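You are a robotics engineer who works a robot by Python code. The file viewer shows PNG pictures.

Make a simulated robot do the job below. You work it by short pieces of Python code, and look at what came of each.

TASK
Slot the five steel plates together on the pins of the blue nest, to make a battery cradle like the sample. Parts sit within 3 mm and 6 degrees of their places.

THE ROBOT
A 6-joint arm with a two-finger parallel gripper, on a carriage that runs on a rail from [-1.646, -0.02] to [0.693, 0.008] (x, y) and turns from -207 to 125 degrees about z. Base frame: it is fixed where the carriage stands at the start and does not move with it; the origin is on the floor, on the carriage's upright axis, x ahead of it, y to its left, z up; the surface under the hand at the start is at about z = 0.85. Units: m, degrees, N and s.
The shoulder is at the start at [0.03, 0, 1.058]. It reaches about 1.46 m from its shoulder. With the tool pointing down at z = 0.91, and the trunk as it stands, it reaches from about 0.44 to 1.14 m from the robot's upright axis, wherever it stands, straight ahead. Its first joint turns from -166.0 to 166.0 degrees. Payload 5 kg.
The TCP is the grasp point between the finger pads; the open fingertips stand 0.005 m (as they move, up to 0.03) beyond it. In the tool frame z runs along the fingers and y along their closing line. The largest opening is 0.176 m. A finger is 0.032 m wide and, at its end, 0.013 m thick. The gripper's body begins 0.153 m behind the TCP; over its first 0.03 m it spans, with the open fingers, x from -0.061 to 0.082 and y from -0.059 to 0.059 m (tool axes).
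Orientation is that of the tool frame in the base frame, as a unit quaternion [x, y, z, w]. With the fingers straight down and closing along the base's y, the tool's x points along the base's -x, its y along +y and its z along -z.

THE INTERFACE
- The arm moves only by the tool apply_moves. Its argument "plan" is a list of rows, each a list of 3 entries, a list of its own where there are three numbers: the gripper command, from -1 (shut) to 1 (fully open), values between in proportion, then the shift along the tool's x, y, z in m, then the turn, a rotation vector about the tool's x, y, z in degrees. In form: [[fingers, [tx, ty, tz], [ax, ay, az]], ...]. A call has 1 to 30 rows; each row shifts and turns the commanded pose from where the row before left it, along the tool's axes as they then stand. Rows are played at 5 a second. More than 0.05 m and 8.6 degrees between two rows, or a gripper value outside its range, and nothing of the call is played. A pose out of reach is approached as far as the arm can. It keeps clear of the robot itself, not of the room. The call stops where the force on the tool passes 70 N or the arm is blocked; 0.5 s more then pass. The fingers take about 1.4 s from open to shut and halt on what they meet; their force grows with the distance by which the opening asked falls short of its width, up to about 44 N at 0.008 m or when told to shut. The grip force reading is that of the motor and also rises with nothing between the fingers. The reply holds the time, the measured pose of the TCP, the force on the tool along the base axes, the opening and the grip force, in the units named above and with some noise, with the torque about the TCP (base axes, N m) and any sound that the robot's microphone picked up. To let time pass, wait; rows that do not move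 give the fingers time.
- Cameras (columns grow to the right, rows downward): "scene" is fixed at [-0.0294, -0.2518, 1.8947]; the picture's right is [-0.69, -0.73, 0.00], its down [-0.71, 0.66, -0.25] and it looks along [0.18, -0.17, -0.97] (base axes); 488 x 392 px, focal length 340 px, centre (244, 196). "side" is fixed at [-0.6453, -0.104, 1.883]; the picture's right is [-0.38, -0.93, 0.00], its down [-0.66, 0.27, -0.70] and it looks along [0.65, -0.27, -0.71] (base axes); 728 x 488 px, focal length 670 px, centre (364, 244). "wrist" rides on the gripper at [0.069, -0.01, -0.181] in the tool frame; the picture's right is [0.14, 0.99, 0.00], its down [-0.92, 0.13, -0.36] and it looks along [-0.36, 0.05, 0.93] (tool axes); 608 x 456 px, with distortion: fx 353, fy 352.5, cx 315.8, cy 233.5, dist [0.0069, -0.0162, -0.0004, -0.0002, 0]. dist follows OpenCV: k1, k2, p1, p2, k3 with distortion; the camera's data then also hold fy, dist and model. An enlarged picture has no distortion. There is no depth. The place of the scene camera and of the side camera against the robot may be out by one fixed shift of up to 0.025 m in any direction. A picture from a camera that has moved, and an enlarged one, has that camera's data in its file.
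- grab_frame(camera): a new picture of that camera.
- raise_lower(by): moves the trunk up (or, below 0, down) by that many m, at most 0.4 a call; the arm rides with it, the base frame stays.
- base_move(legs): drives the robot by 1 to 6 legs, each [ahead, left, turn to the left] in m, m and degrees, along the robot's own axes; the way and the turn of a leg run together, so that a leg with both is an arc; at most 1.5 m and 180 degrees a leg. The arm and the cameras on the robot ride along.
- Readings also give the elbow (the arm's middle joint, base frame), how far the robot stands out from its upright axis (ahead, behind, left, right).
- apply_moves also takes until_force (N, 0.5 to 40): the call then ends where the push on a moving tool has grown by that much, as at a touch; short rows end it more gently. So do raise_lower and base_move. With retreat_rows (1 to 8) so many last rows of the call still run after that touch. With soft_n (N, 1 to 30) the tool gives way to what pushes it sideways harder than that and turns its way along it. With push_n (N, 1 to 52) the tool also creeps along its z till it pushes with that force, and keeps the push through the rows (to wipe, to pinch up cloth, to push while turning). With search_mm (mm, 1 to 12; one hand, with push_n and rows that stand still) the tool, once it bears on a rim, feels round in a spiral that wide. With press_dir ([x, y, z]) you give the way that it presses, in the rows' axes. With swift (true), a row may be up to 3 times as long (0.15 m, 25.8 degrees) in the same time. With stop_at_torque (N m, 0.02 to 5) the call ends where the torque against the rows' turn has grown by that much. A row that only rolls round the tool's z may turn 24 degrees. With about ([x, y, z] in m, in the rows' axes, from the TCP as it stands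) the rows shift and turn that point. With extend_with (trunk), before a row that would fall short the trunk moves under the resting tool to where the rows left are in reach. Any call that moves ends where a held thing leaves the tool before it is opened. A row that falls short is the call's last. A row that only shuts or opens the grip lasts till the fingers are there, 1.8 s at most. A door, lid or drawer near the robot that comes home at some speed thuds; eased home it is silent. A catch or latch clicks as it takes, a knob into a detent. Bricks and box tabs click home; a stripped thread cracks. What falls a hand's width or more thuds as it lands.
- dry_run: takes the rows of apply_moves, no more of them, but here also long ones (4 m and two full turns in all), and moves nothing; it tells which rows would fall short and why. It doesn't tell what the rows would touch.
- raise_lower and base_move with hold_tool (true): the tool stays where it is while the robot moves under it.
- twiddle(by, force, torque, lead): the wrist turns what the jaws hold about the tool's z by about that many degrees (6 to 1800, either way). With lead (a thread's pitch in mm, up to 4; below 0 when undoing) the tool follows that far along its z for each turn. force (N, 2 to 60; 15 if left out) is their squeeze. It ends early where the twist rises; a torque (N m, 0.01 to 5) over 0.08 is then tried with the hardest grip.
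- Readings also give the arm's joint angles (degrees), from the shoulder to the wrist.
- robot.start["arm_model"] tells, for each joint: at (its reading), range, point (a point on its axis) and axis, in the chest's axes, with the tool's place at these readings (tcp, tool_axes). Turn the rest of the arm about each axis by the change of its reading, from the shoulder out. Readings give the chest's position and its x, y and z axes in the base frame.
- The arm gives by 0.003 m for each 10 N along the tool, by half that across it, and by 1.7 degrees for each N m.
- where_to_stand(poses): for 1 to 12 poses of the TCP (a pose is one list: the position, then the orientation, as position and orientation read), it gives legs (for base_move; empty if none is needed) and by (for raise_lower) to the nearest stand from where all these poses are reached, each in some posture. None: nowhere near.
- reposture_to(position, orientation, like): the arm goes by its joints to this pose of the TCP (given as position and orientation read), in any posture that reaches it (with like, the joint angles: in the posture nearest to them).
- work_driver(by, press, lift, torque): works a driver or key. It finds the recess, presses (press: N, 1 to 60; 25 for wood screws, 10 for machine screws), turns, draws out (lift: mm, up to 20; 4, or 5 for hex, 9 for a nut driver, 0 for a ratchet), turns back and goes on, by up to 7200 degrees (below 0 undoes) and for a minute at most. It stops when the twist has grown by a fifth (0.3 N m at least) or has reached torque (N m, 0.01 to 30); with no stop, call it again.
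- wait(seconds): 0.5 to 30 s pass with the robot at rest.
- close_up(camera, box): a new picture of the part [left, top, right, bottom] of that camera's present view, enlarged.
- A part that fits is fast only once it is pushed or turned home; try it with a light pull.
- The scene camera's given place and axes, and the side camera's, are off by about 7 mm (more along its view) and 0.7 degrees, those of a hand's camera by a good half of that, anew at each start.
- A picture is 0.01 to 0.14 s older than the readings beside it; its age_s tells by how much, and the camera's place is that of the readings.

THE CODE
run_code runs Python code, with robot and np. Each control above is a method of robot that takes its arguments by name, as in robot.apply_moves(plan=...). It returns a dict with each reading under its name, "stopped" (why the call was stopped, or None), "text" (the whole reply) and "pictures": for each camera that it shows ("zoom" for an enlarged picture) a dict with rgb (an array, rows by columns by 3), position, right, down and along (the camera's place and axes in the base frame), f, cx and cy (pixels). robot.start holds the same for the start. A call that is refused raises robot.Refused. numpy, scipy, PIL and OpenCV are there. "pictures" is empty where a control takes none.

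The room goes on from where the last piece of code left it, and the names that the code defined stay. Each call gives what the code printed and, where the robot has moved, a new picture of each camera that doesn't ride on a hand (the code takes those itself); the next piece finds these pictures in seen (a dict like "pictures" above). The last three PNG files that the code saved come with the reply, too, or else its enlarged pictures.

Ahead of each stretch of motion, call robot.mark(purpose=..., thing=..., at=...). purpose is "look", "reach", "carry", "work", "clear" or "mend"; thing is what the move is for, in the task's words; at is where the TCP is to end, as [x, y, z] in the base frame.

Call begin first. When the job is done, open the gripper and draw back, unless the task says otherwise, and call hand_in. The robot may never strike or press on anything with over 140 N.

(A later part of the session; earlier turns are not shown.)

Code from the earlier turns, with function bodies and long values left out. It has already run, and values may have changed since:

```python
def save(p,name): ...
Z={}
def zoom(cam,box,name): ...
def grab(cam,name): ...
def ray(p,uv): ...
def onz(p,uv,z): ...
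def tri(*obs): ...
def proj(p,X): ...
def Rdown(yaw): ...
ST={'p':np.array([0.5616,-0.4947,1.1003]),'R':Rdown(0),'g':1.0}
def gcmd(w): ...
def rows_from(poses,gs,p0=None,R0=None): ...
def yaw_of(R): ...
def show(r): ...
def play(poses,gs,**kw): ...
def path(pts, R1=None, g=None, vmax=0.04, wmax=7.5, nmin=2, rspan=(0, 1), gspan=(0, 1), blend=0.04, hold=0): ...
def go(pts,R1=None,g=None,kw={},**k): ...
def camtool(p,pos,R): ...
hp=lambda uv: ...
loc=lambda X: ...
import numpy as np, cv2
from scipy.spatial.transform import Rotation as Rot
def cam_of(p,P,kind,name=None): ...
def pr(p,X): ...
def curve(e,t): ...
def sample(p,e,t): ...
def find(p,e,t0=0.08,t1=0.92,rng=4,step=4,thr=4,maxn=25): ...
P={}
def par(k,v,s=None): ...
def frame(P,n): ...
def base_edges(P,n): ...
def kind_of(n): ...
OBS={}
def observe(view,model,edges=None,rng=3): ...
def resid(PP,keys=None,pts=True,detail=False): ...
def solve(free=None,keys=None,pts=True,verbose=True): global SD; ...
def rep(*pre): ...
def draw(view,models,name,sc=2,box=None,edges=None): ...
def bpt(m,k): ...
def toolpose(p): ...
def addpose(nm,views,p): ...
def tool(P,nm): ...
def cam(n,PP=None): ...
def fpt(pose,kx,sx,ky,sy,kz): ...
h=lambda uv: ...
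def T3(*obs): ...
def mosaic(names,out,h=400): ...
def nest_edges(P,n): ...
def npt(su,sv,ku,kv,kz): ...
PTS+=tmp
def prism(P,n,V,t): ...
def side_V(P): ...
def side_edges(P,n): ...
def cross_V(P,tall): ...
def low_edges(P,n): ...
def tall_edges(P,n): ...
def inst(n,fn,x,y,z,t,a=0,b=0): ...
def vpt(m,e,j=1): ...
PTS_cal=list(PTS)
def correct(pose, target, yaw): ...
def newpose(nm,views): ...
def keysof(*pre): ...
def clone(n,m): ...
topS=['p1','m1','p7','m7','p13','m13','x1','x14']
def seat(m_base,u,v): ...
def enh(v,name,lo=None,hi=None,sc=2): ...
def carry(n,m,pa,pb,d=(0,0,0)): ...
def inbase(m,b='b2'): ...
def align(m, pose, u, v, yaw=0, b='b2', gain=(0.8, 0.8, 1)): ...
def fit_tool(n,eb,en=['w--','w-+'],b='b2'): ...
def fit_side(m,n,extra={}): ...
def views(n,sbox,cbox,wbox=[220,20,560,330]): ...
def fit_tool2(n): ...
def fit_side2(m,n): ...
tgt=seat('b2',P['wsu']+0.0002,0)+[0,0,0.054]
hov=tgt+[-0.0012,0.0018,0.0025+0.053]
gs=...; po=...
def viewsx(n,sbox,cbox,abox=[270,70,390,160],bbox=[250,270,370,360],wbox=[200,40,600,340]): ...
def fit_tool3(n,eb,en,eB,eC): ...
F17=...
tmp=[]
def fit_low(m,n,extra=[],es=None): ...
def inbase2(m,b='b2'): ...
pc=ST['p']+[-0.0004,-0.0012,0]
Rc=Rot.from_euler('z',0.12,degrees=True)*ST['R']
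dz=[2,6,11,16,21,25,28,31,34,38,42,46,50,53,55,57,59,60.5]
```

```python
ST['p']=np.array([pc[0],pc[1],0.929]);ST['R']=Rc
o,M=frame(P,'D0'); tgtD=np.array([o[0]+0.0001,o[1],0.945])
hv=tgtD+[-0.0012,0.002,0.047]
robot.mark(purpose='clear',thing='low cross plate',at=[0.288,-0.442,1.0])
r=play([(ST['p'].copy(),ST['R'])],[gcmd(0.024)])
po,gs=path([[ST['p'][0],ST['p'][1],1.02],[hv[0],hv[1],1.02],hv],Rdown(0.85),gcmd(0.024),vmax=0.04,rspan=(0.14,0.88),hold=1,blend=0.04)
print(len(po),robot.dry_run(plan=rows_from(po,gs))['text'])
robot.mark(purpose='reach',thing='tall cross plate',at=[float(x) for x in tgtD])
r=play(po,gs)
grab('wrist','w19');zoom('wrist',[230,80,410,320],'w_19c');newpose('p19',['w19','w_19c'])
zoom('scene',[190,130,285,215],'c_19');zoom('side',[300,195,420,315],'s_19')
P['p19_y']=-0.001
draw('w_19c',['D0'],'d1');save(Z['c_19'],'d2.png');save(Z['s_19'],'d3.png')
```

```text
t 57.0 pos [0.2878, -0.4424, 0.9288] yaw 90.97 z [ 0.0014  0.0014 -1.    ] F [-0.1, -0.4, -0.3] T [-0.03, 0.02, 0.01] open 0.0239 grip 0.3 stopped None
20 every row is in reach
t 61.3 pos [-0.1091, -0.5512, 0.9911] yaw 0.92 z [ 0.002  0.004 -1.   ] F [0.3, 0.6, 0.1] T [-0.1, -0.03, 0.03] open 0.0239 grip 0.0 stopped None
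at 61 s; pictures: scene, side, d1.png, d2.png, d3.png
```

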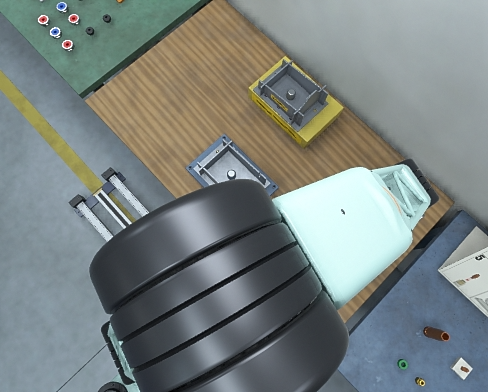

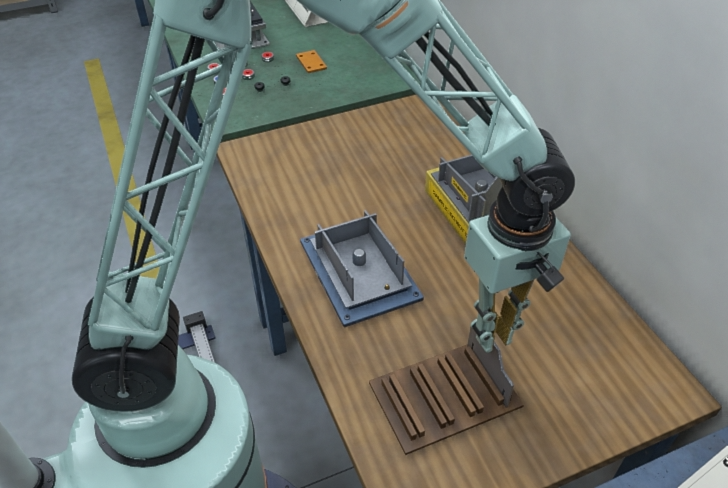

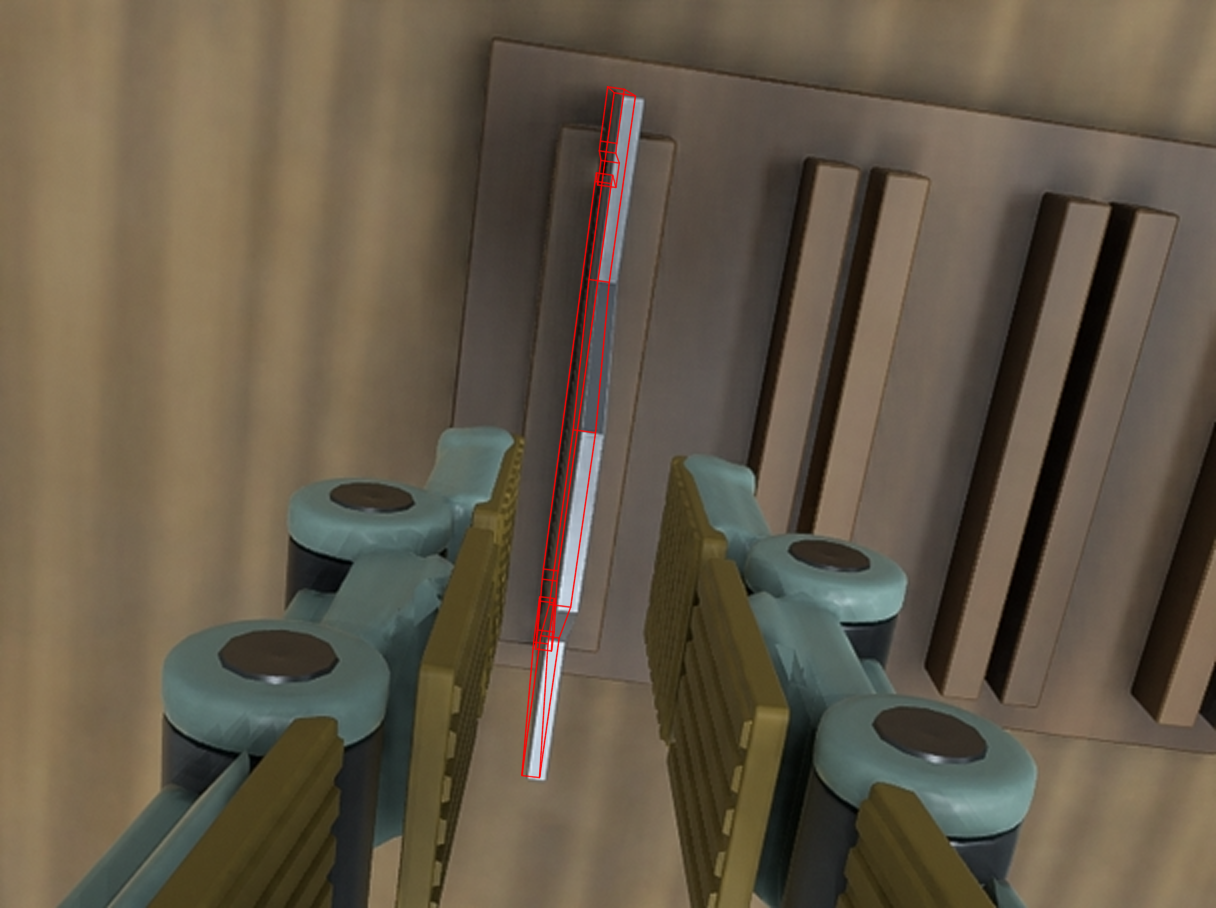

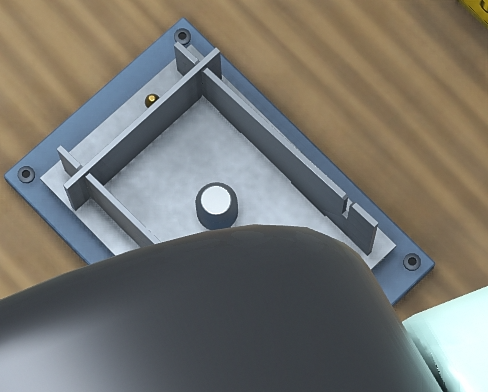

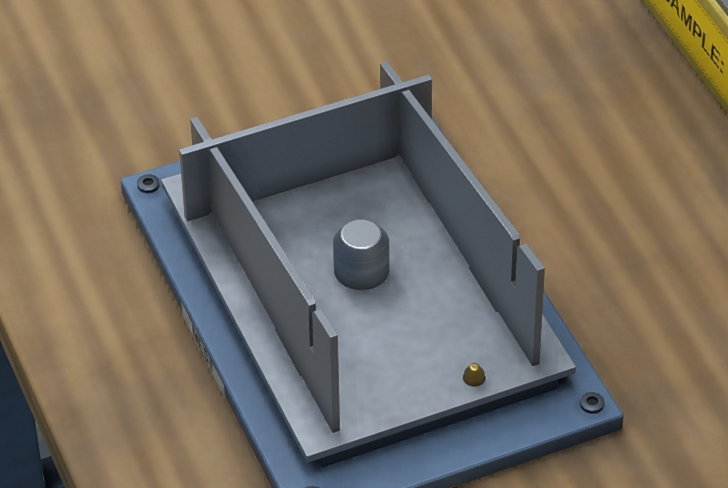

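```python
P['p19_y']=-0.0022
for it in range(3):
    observe('w_19c','D0',['m19','p19','x0','x19','x18','p17','m17','x17','m15','p15','x15'],rng=2.5)
    solve(keysof('p19'),keys=[('w_19c','D0')],pts=False,verbose=it==2)
print(tool(P,'p19'),ST['p'])
inst('A2',low_edges,*seat('b2',0.0683,0.0002),90.88)
clone('B5','B4');clone('C5','C4')
for it in range(3):
    observe('s_19','A2',['m15','p15','m14','x15','x0',('p0',0.05,0.5),'p13',('p7',0.3,0.9)],rng=2.5);observe('c_19','A2',['m15','p15','x15','x0','p14'],rng=2)
    for m in('B5','C5'): observe('s_19',m,topS+['p0','m0','x0'],rng=2)
    observe('c_19','B5',topS+['m0'],rng=2);observe('c_19','C5',['p13','m13','x14',('p7',0.7,0.97),('m7',0.7,0.97)],rng=2)
    solve(keysof('A2','B5','C5'),keys=[k for k in OBS if k[1] in('A2','B5','C5')],pts=False,verbose=it==2)
inbase2('A2');inbase('B5');inbase('C5')
d=(tgtD-tool(P,'p19')[0]); print(d)
assert np.abs(d[:2]).max()<0.004
pc=ST['p']+d*[0.7,0.6,1]
robot.mark(purpose='reach',thing='tall cross plate',at=[float(x) for x in tgtD])
po,gs=path([pc],None,gcmd(0.018),vmax=0.018)
po+=[po[-1]];gs+=[-1.0]
r=play(po,gs)
grab('wrist','w20');zoom('side',[440,300,540,410],'s_20')
```

```text
('w_19c', 'D0') 118 med 0.13 rms 0.26
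(array([-0.1086, -0.5516,  0.9921]), array([[-0.9998, -0.0185,  0.0019],
       [-0.0185,  0.9998,  0.0017],
       [-0.0019,  0.0016, -1.    ]])) [-0.1106 -0.5506  0.992 ]
('s_19', 'A2') 101 med 0.20 rms 0.34
('c_19', 'A2') 59 med 0.11 rms 0.56
('s_19', 'B5') 120 med 0.15 rms 0.26
('s_19', 'C5') 114 med 0.15 rms 0.23
('c_19', 'B5') 83 med 0.19 rms 0.46
('c_19', 'C5') 38 med 0.19 rms 0.25
A2 in base mm [68.0728  0.5497  0.3302] rot [ 0.1246 -0.1776  0.4012]
B5 in base mm [  0.3234 -51.8552   0.1394] rot [0.0272 0.0983 0.3101]
C5 in base mm [ 0.157  52.0842  0.1744] rot [-0.089   0.0275  0.2274]
[-0.0008 -0.001  -0.0471]
t 63.1 pos [-0.1103, -0.5512, 0.9429] yaw 0.92 z [-0.     0.002 -1.   ] F [0.5, -0.2, 0.2] T [0.0, 0.01, -0.02] open 0.0041 grip 39.9 stopped None
at 63 s; pictures: scene, side, w20.png, s_20.png
```

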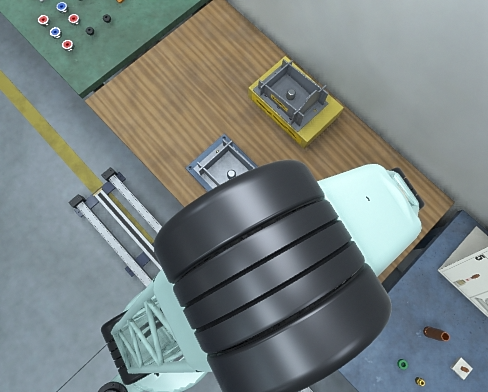

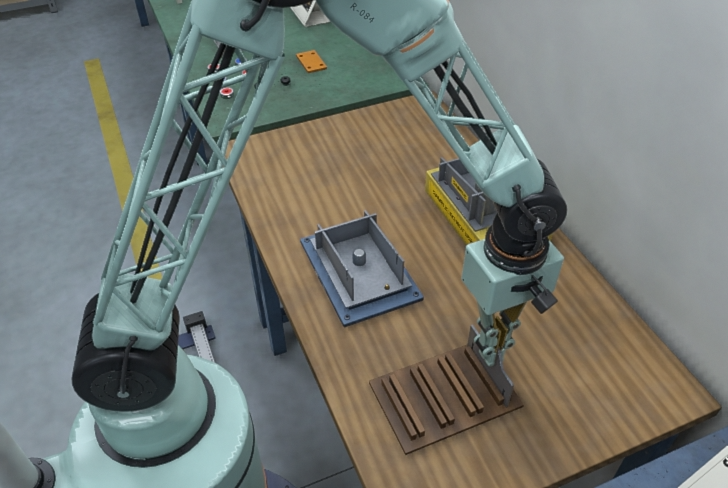

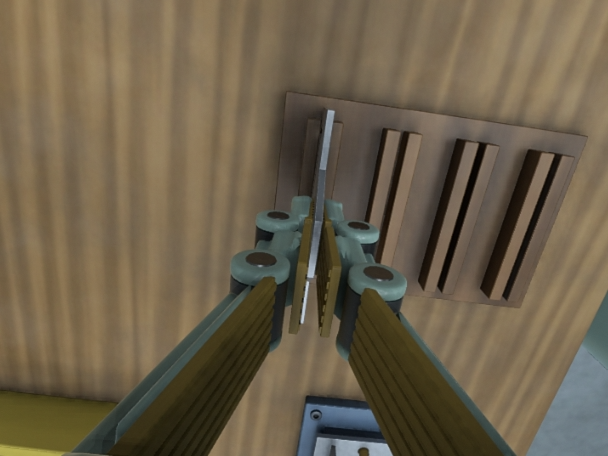

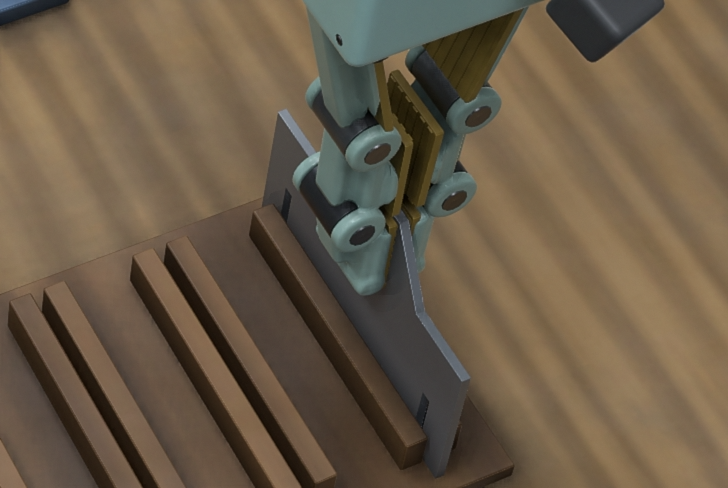

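```python
tgt=seat('b2',-0.0678,-0.0002)+[0,0,0.088]
hov=tgt+[-0.0014,0.0006,0.073]
print(tgt,hov)
robot.mark(purpose='carry',thing='tall cross plate',at=[float(x) for x in tgt])
po,gs=path([[ST['p'][0],ST['p'][1],1.055],[hov[0],hov[1],1.058],hov],Rdown(91.0),vmax=0.035,rspan=(0.17,0.92),hold=2,blend=0.05)
print(len(po),robot.dry_run(plan=rows_from(po+[(hov-[0,0,0.08],Rdown(91.3))],gs+[-1]))['text'])
r=play(po,gs); print(r['joint angles'])
viewsx(21,[330,205,425,290],[215,150,285,215],[270,95,390,185],[250,255,370,345],[60,60,420,330])
draw('w_21c',['b2','B5','C5','A2'],'d1');draw('s_21',[],'d2');save(Z['c_21'],'d3.png')
```

```text
[ 0.1516 -0.4444  0.9621] [ 0.1502 -0.4438  1.0351]
21 every row is in reach
t 67.4 pos [0.1509, -0.4438, 1.0352] yaw 90.97 z [ 0.0029 -0.0028 -1.    ] F [0.9, 0.9, -3.6] T [-0.04, 0.03, -0.04] open 0.0041 grip 40.1 stopped None
[74.8, 6.7, 0.0, 133.0, 0.1, 40.1, -165.9]
at 67 s; pictures: scene, side, d1.png, d2.png, d3.png
```

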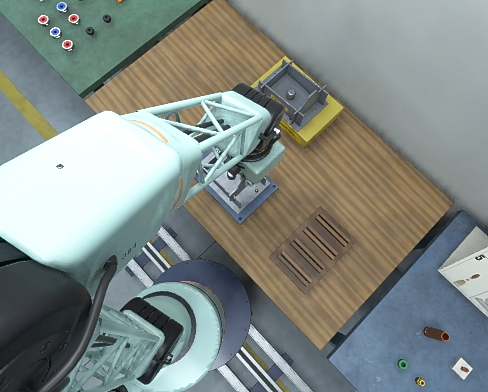

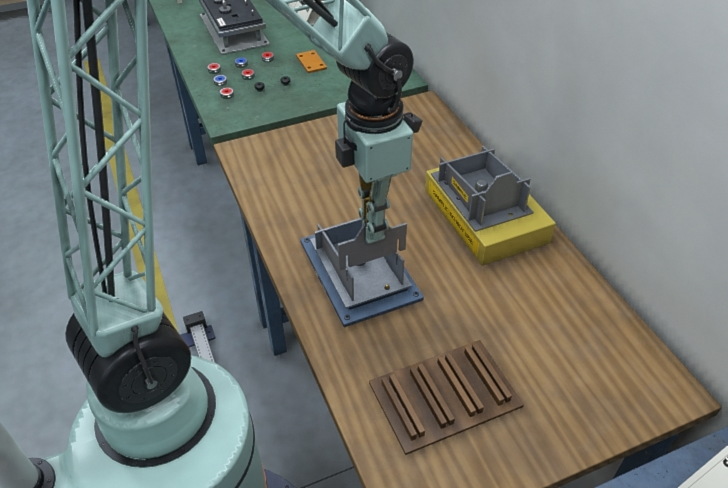

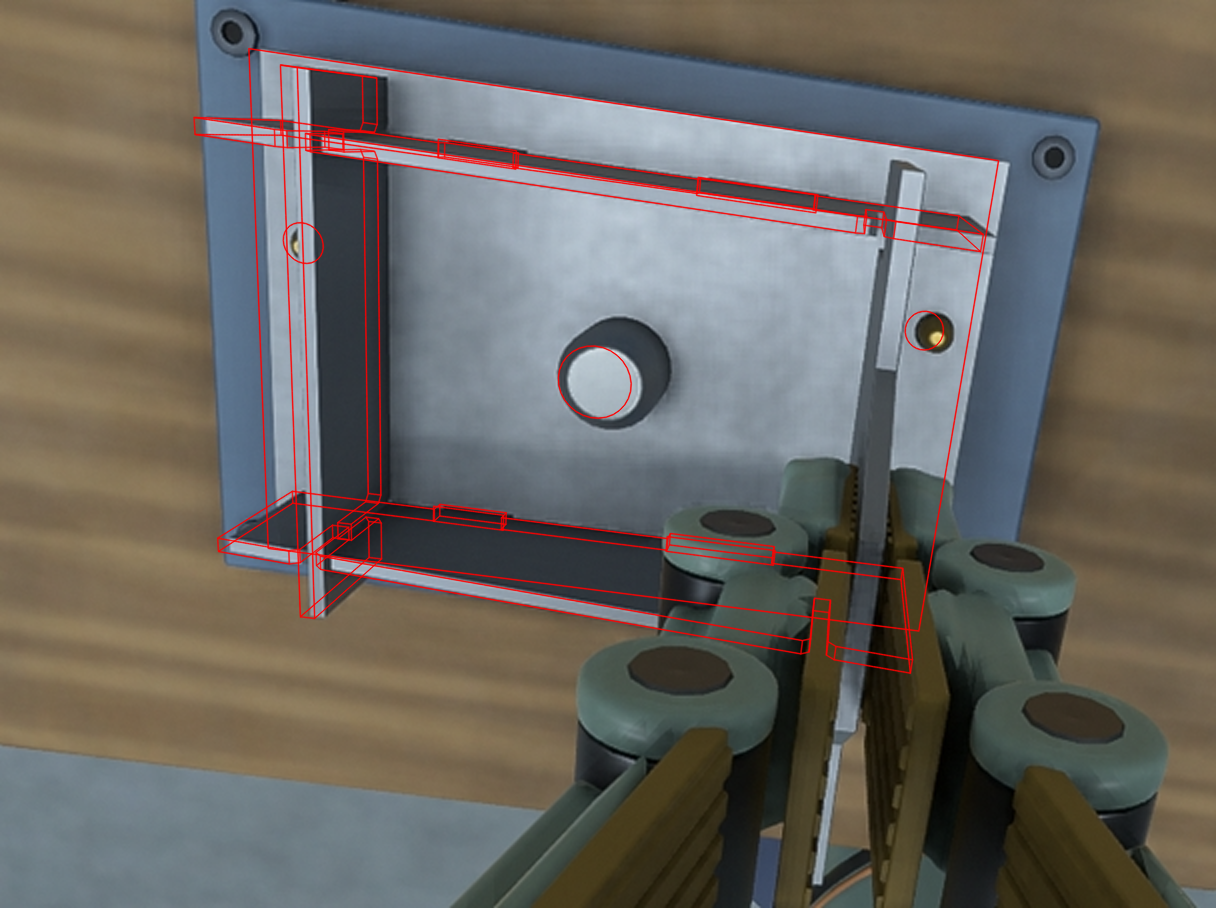

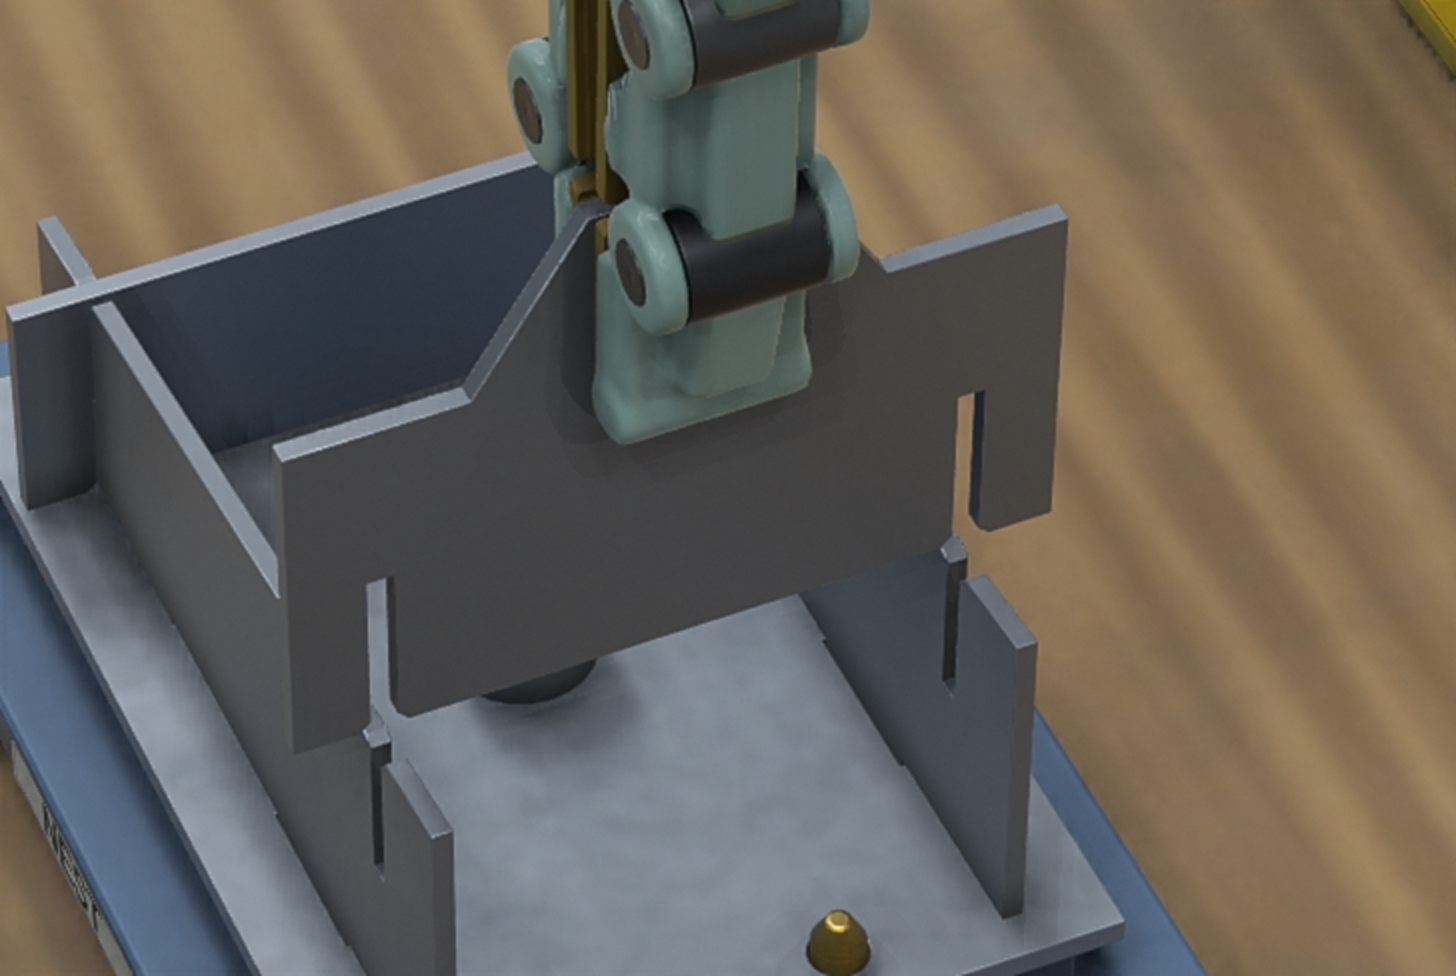

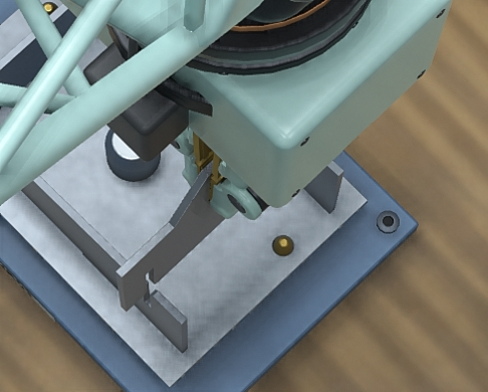

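```python
P['p21_x']=0.0028
v='w_21c'
for it in range(3):
    rg=[3,2.5,2][it]
    observe(v,'b2',['-v',('+u',0.03,0.1),('+u',0.25,0.8),('-u',0.25,0.6),'k'],rng=rg);observe(v,'n',['w+-','w--'],rng=rg)
    ks=[(v,'b2'),(v,'n')]
    if it:
        observe(v,'B5',['p1','m1','x1',('m7',0.1,0.9),'m13','p13','x14'],rng=rg);observe(v,'C5',[('m7',0.4,0.95),('p7',0.4,0.95),'m13','p13'],rng=rg);observe(v,'A2',['p15','m15'],rng=rg);ks+=[(v,'B5'),(v,'C5'),(v,'A2')]
    solve(keysof('p21'),keys=ks,pts=False,verbose=it==2)
print(tool(P,'p21'))
inst('D1',tall_edges,0.1516,-0.4444,0.947,90.9)
tmp=[]
for v,L in [('s_21',{'p15':(282,461),'m15':(273,446),'p0':(1068,219),'m0':(1058,204),'p1':(1051,511),'p14':(295,753),'p4':(986,390),'p5':(958,397),'p10':(394,576),'p11':(366,583),'p16':(471,402),'p19':(887,272)})]:
    for e,uv in L.items(): tmp.append((v,vpt('D1',e),h(uv),1.0))
for v,L in [('w_21c',{'m0':(903,169),'p0':(926,172),'m1':(892,160),'p15':(822,886),'p19':(895,370),'m19':(877,369)})]:
    for e,uv in L.items(): tmp.append((v,vpt('D1',e),h(uv),1.0))
PTS[:]=tmp; P['Dp']-=0.002;solve(keysof('D1')+['Dh','Ds'],keys=[]); PTS[:]=PTS_cal
P['Dp']=P['Dh']+0.032
m='D1';n=21
for it in range(3):
    observe('w_21a',m,['p19','m19','x0','x19','m1','x1',('m7',0.05,0.3)],rng=3)
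    observe('w_21b',m,[('p15',0.05,0.8),'x15'],rng=3)
    observe('s_21',m,['m15','p15','m19','p19','p0',('m14',0.55,0.95),'p1',('p7',0.35,0.7),'p5','p11','p4','p10','m3','m9'],rng=2.5)
    observe('c_21',m,['m15','p15','x15','p14','m16'],rng=2.5)
    solve(keysof(m,'p21')+['Dh','Ds'],keys=[k for k in OBS if k[1]==m or k[0]=='w_21c'],pts=False,verbose=it==2)
    P['Dp']=P['Dh']+0.032
rep('D1_','Dh','Ds');print(tool(P,'p21'),ST['p']);inbase2('D1')
draw('w_21a',['D1','B5'],'d1');draw('s_21',['D1','B5','C5'],'d2');draw('c_21',['D1'],'d3')
```

```text
('w_21c', 'b2') 100 med 0.11 rms 0.18
('w_21c', 'n') 15 med 0.10 rms 0.24
('w_21c', 'B5') 61 med 0.09 rms 0.23
('w_21c', 'C5') 64 med 0.08 rms 0.13
('w_21c', 'A2') 48 med 0.18 rms 0.30
(array([ 0.1508, -0.444 ,  1.0357]), array([[ 0.0213, -0.9998,  0.0026],
       [-0.9998, -0.0213,  0.0004],
       [-0.0003, -0.0026, -1.    ]]))
('s_21', 'pts') 24 med 0.33 rms 0.47
('w_21c', 'pts') 12 med 0.14 rms 0.55
('w_21c', 'b2') 100 med 0.11 rms 0.20
('w_21c', 'n') 15 med 0.17 rms 0.23
('w_21c', 'B5') 61 med 0.09 rms 0.22
('w_21c', 'C5') 64 med 0.11 rms 0.14
('w_21c', 'A2') 48 med 0.22 rms 0.32
('w_21a', 'D1') 88 med 0.24 rms 0.76
('w_21b', 'D1') 26 med 0.26 rms 0.32
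('s_21', 'D1') 205 med 0.16 rms 0.26
('c_21', 'D1') 50 med 0.20 rms 0.56
Dh 68.00(0.07); Ds 34.51(0.17); D1_x 151.39(0.04); D1_y -443.44(0.03); D1_z 946.87(0.07); D1_t 91.15(0.02); D1_a -0.30(0.02); D1_b -0.00(0.04)
(array([ 0.1511, -0.4441,  1.0358]), array([[ 0.0212, -0.9998,  0.0013],
       [-0.9998, -0.0212,  0.001 ],
       [-0.0009, -0.0014, -1.    ]])) [ 0.1502 -0.4438  1.0351]
D1 in base mm [-68.0042   0.8384  72.739 ] rot [-0.0566 -0.2942  0.2688]
at 67 s; pictures: d1.png, d2.png, d3.png
```

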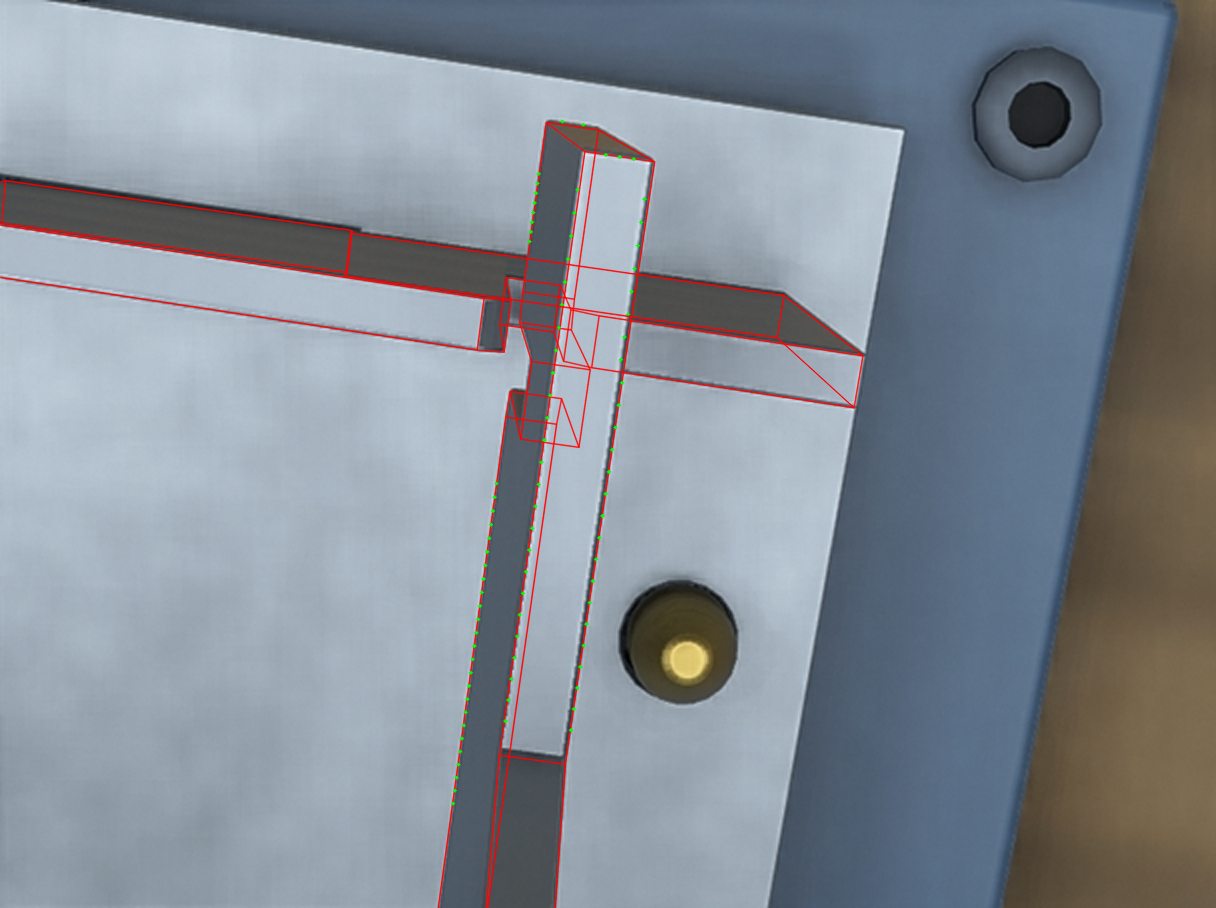

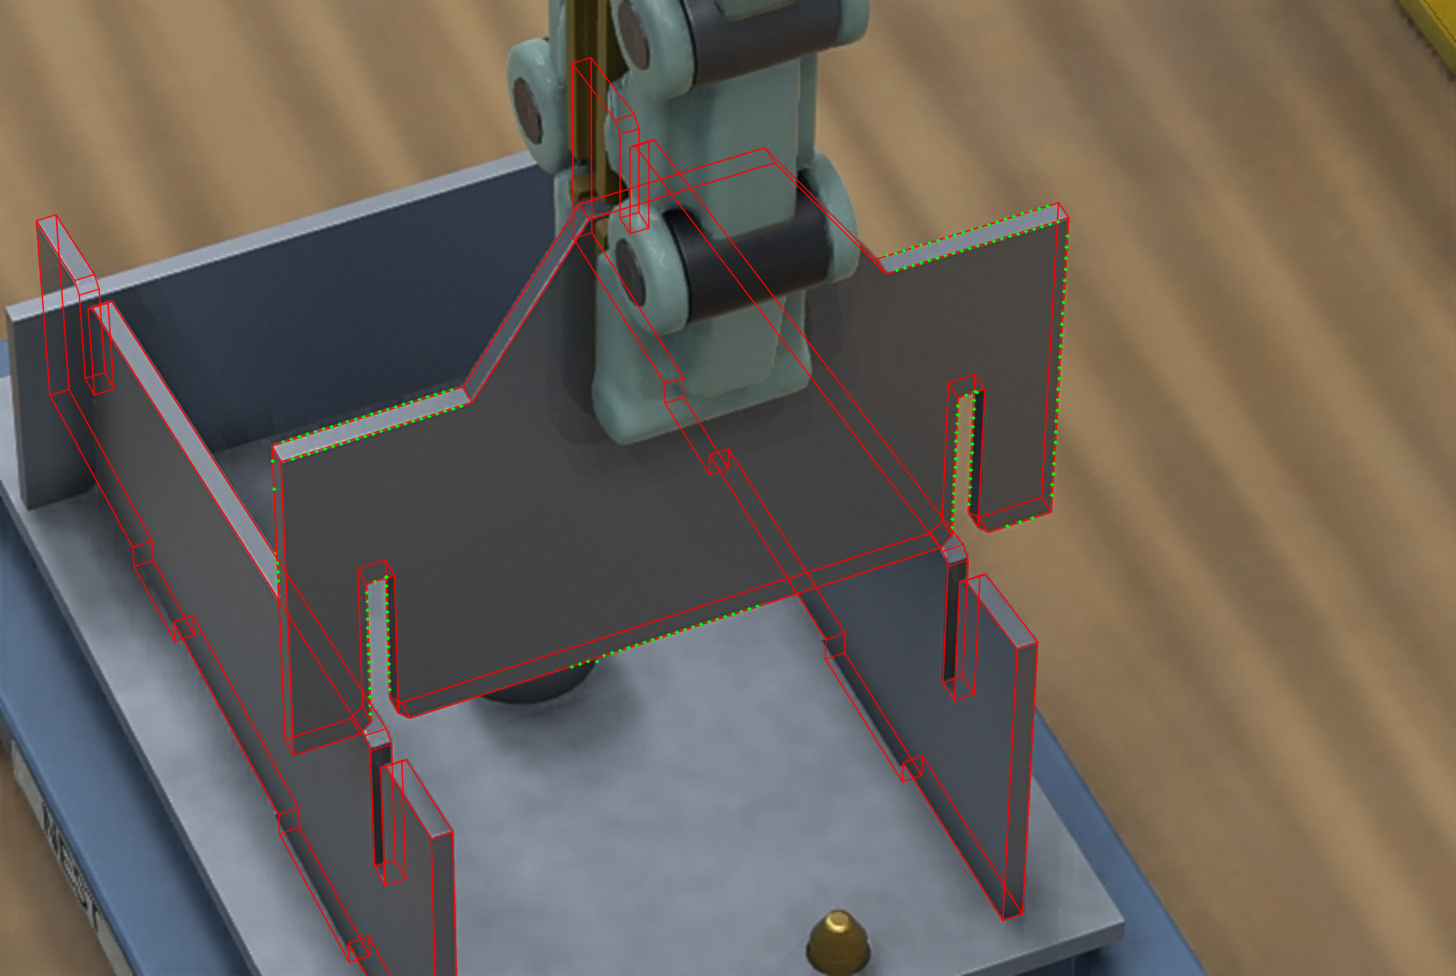

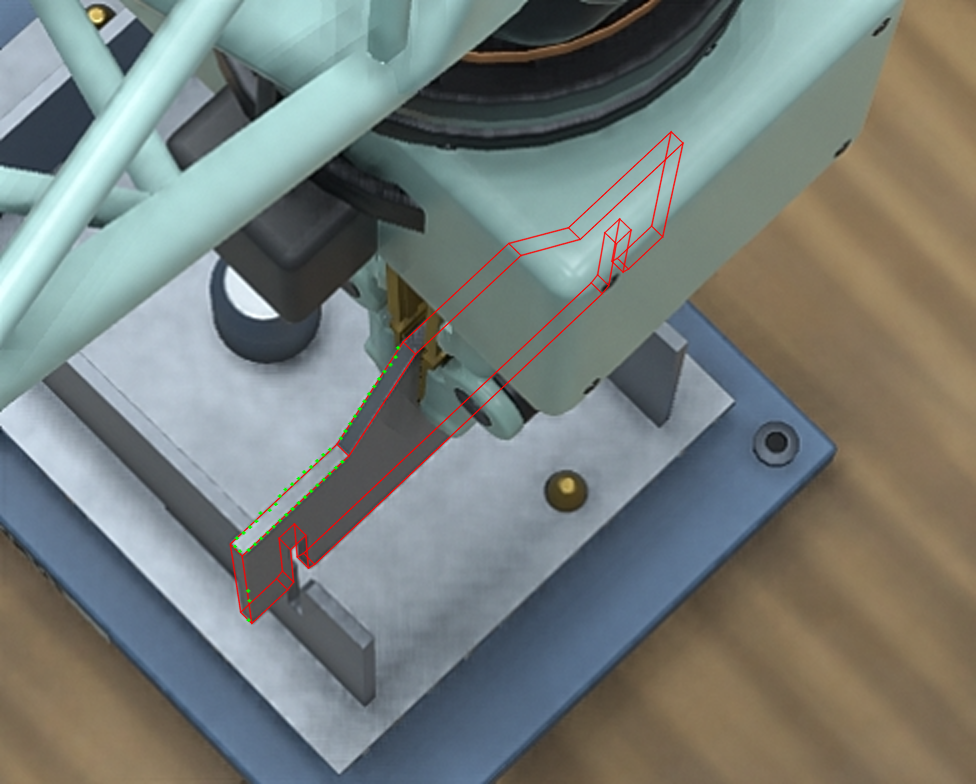

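```python
pc=ST['p']+[0.0002,-0.0008,0]; Rc=ST['R']
robot.mark(purpose='carry',thing='tall cross plate',at=[0.1516,-0.4444,0.963])
dz=[2,6,11,16,21,26,31,35,38,41,45,50,55,60,64,68,71,73,75,77,78.5]
r=play([(pc-[0,0,d/1000],Rc) for d in dz],[-1]*len(dz),until_force=12)
viewsx(22,[330,225,425,310],[215,150,285,215],[270,95,390,185],[250,255,370,345],[30,40,430,340])
inst('D2',tall_edges,*seat('b2',-0.0678,0),91.1)
for it in range(3):
    observe('s_22','D2',['m15','p15','m19','p19','p0','m14','p1',('p7',0.05,0.95),'p13'],rng=2.5)
    observe('c_22','D2',['m15','p15','x15','p14','m16'],rng=2.5)
    solve(keysof('D2'),keys=[k for k in OBS if k[1]=='D2'],pts=False,verbose=it==2)
inbase2('D2')
save(Z['w_22c'],'d1.png');draw('s_22',[],'d2');draw('c_22',['D2'],'d3')
```

```text
t 70.4 pos [0.1516, -0.4443, 0.9915] yaw 90.97 z [ 0.0014 -0.0014 -1.    ] F [-0.7, -0.3, -1.9] T [-0.1, 0.15, -0.07] open 0.0041 grip 40.2 stopped stopped in row 12: the force on the tool changed by as much as was asked; the commanded pose now lies on the row's line, as far along as the tool got
('s_22', 'D2') 37 med 0.12 rms 0.46
('c_22', 'D2') 34 med 0.24 rms 0.79
D2 in base mm [-65.6233  -1.171   14.9843] rot [-1.0822 -2.2032  0.2103]
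at 70 s; pictures: scene, side, d1.png, d2.png, d3.png
```

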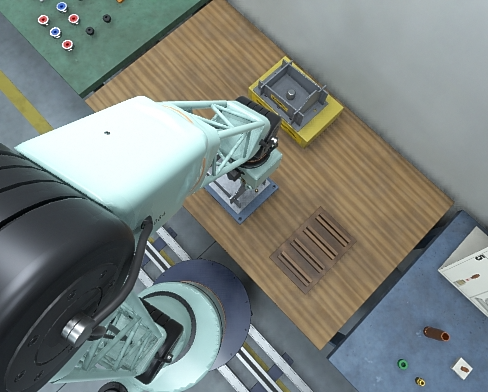

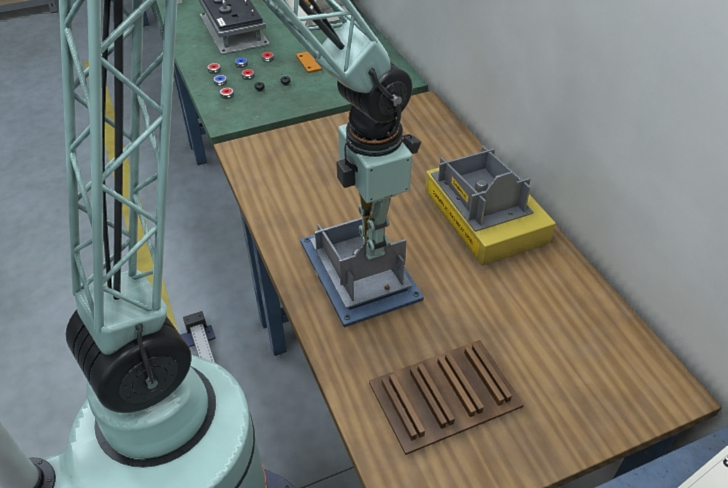

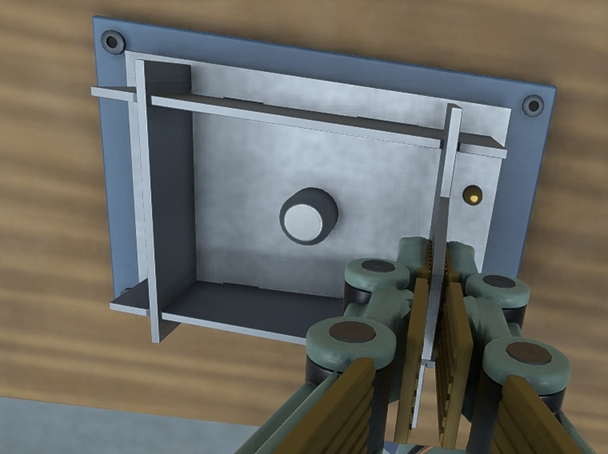

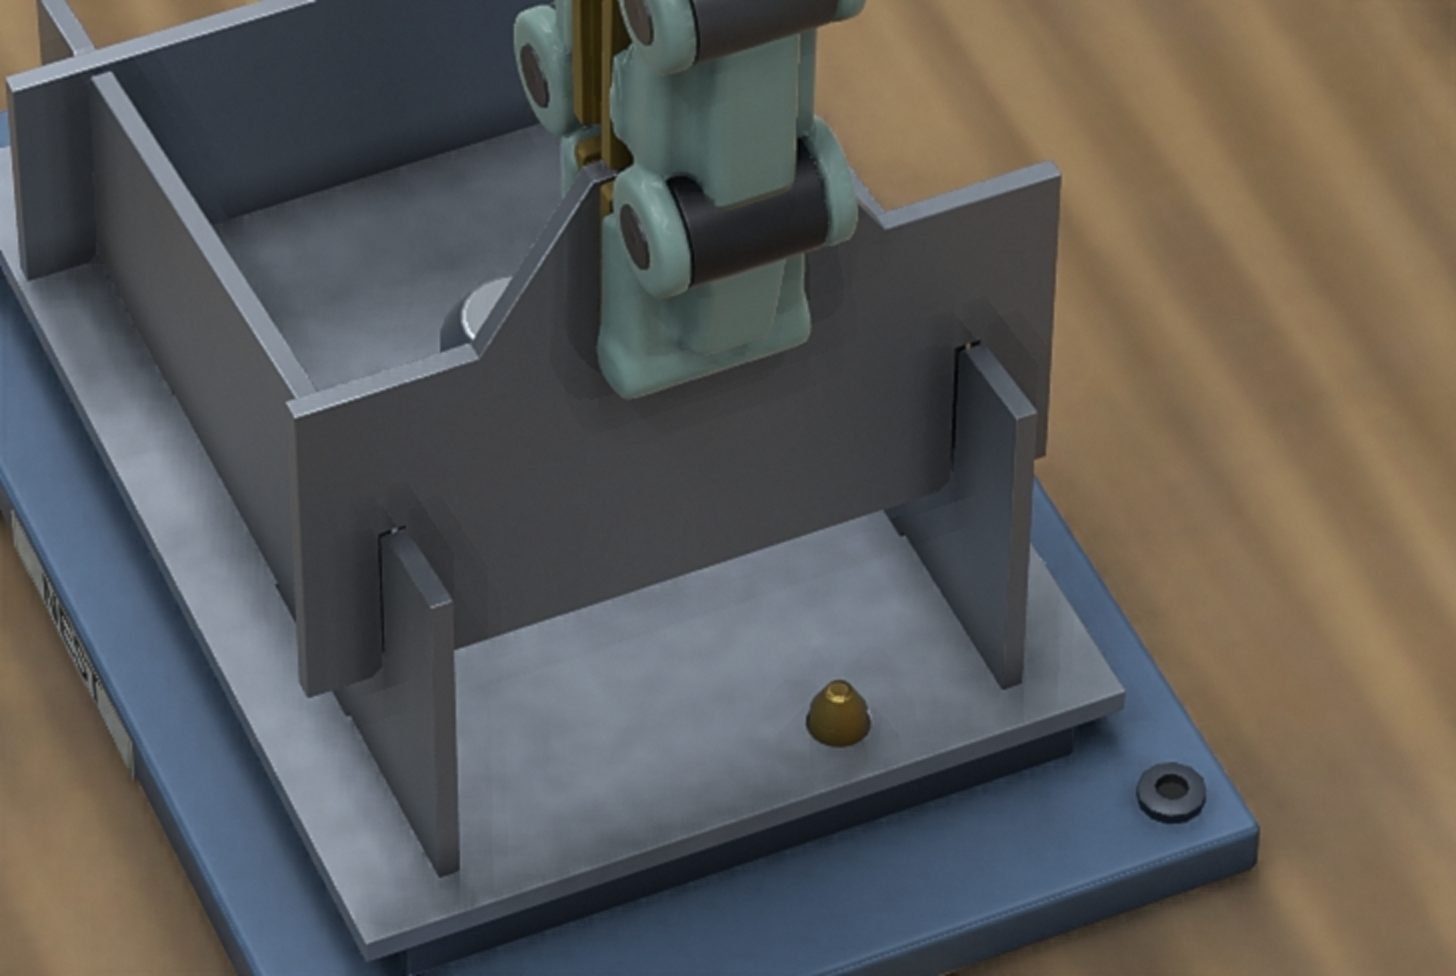

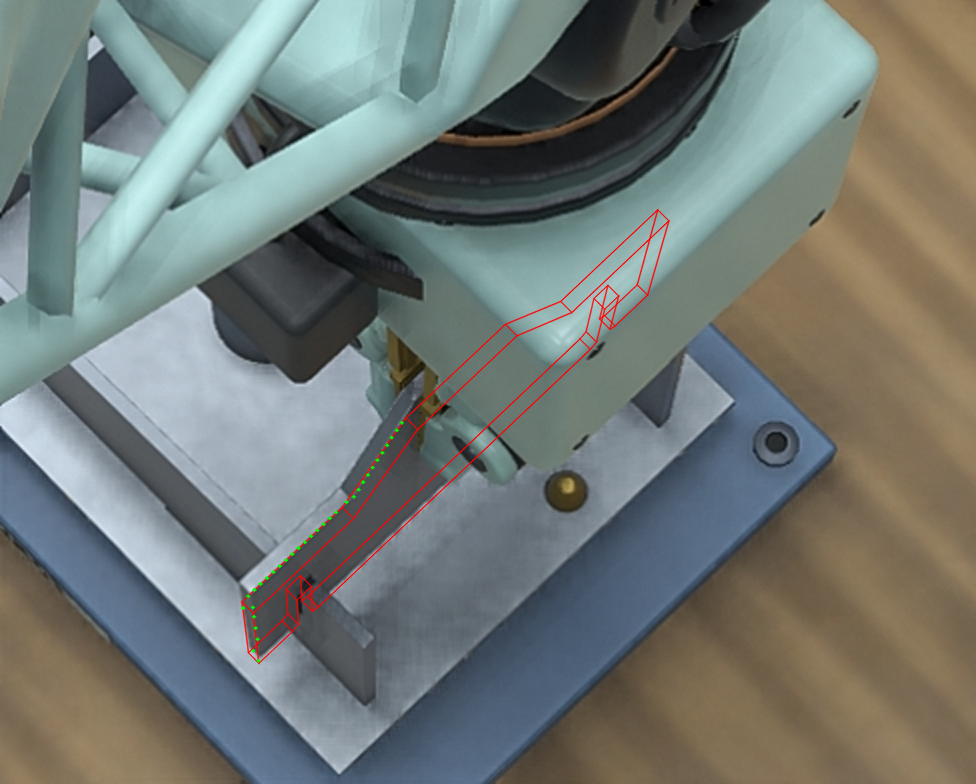

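```python
def fit_tool4(n):
    v='w_%dc'%n; pn='p%d'%n
    for it in range(4):
        rg=[7,3,2.5,2][it]
        observe(v,'b2',['-v',('+u',0.03,0.08),('+u',0.25,0.8),('-u',0.25,0.6),'k'] if it else ['-v',('-u',0.25,0.6)],rng=rg);observe(v,'n',['w+-','w--'],rng=min(rg,4))
        ks=[(v,'b2'),(v,'n')]
        if it>1:
            observe(v,'B5',['p1','m1','x1',('m7',0.1,0.9),'m13','p13','x14'],rng=rg);observe(v,'C5',[('m7',0.4,0.95),('p7',0.4,0.95),'m13','p13'],rng=rg);observe(v,'A2',['p15','m15'],rng=rg);ks+=[(v,'B5'),(v,'C5'),(v,'A2')]
        solve(keysof(pn),keys=ks,pts=False,verbose=it==3)
    print(tool(P,pn))
fit_tool4(22)
carry('D2','D1','p21','p22'); inbase2('D2')
def fit_tall(m,n):
    for it in range(3):
        observe('w_%da'%n,m,['p19','m19','x0','m1','x1',('m7',0.05,0.3)],rng=3)
        observe('w_%db'%n,m,[('p15',0.05,0.8),'x15'],rng=3)
        observe('s_%d'%n,m,['m15','p15','m19','p19',('p0',0.05,0.7),('m14',0.05,0.95),('p7',0.15,0.8),'p13'],rng=2.5)
        observe('c_%d'%n,m,['m15','p15','x15','p14','m16'],rng=2.5)
        solve(keysof(m,'p%d'%n),keys=[k for k in OBS if k[1]==m or k[0]=='w_%dc'%n],pts=False,verbose=it==2)
    inbase2(m)
fit_tall('D2',22)
clone('B6','B5');clone('C6','C5')
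zoom('side',[340,255,364,275],'s_22L');zoom('side',[390,236,414,256],'s_22R')
draw('w_22a',['D2','B5'],'d1');draw('s_22',['D2','B5','C5'],'d2');mosaic(['s_22L','s_22R'],'d3')
```

```text
('w_22c', 'b2') 99 med 0.11 rms 0.19
('w_22c', 'n') 15 med 0.07 rms 0.27
('w_22c', 'B5') 66 med 0.08 rms 0.29
('w_22c', 'C5') 64 med 0.13 rms 0.16
('w_22c', 'A2') 45 med 0.21 rms 0.30
(array([ 0.152 , -0.4453,  0.992 ]), array([[ 0.0206, -0.9998,  0.0018],
       [-0.9998, -0.0206,  0.0021],
       [-0.0021, -0.0018, -1.    ]]))
D2 in base mm [-67.0422  -0.4046  28.9003] rot [ 0.0097 -0.3226  0.2386]
('s_22', 'D2') 142 med 0.15 rms 0.25
('c_22', 'D2') 51 med 0.21 rms 0.51
('w_22c', 'b2') 99 med 0.09 rms 0.21
('w_22c', 'n') 15 med 0.11 rms 0.23
('w_22c', 'B5') 66 med 0.08 rms 0.29
('w_22c', 'C5') 64 med 0.14 rms 0.16
('w_22c', 'A2') 45 med 0.23 rms 0.34
('w_22a', 'D2') 88 med 0.55 rms 0.87
('w_22b', 'D2') 26 med 0.19 rms 0.21
D2 in base mm [-67.3017  -0.5079  28.9364] rot [-0.1266  0.082   0.2707]
at 70 s; pictures: d1.png, d2.png, d3.png
```

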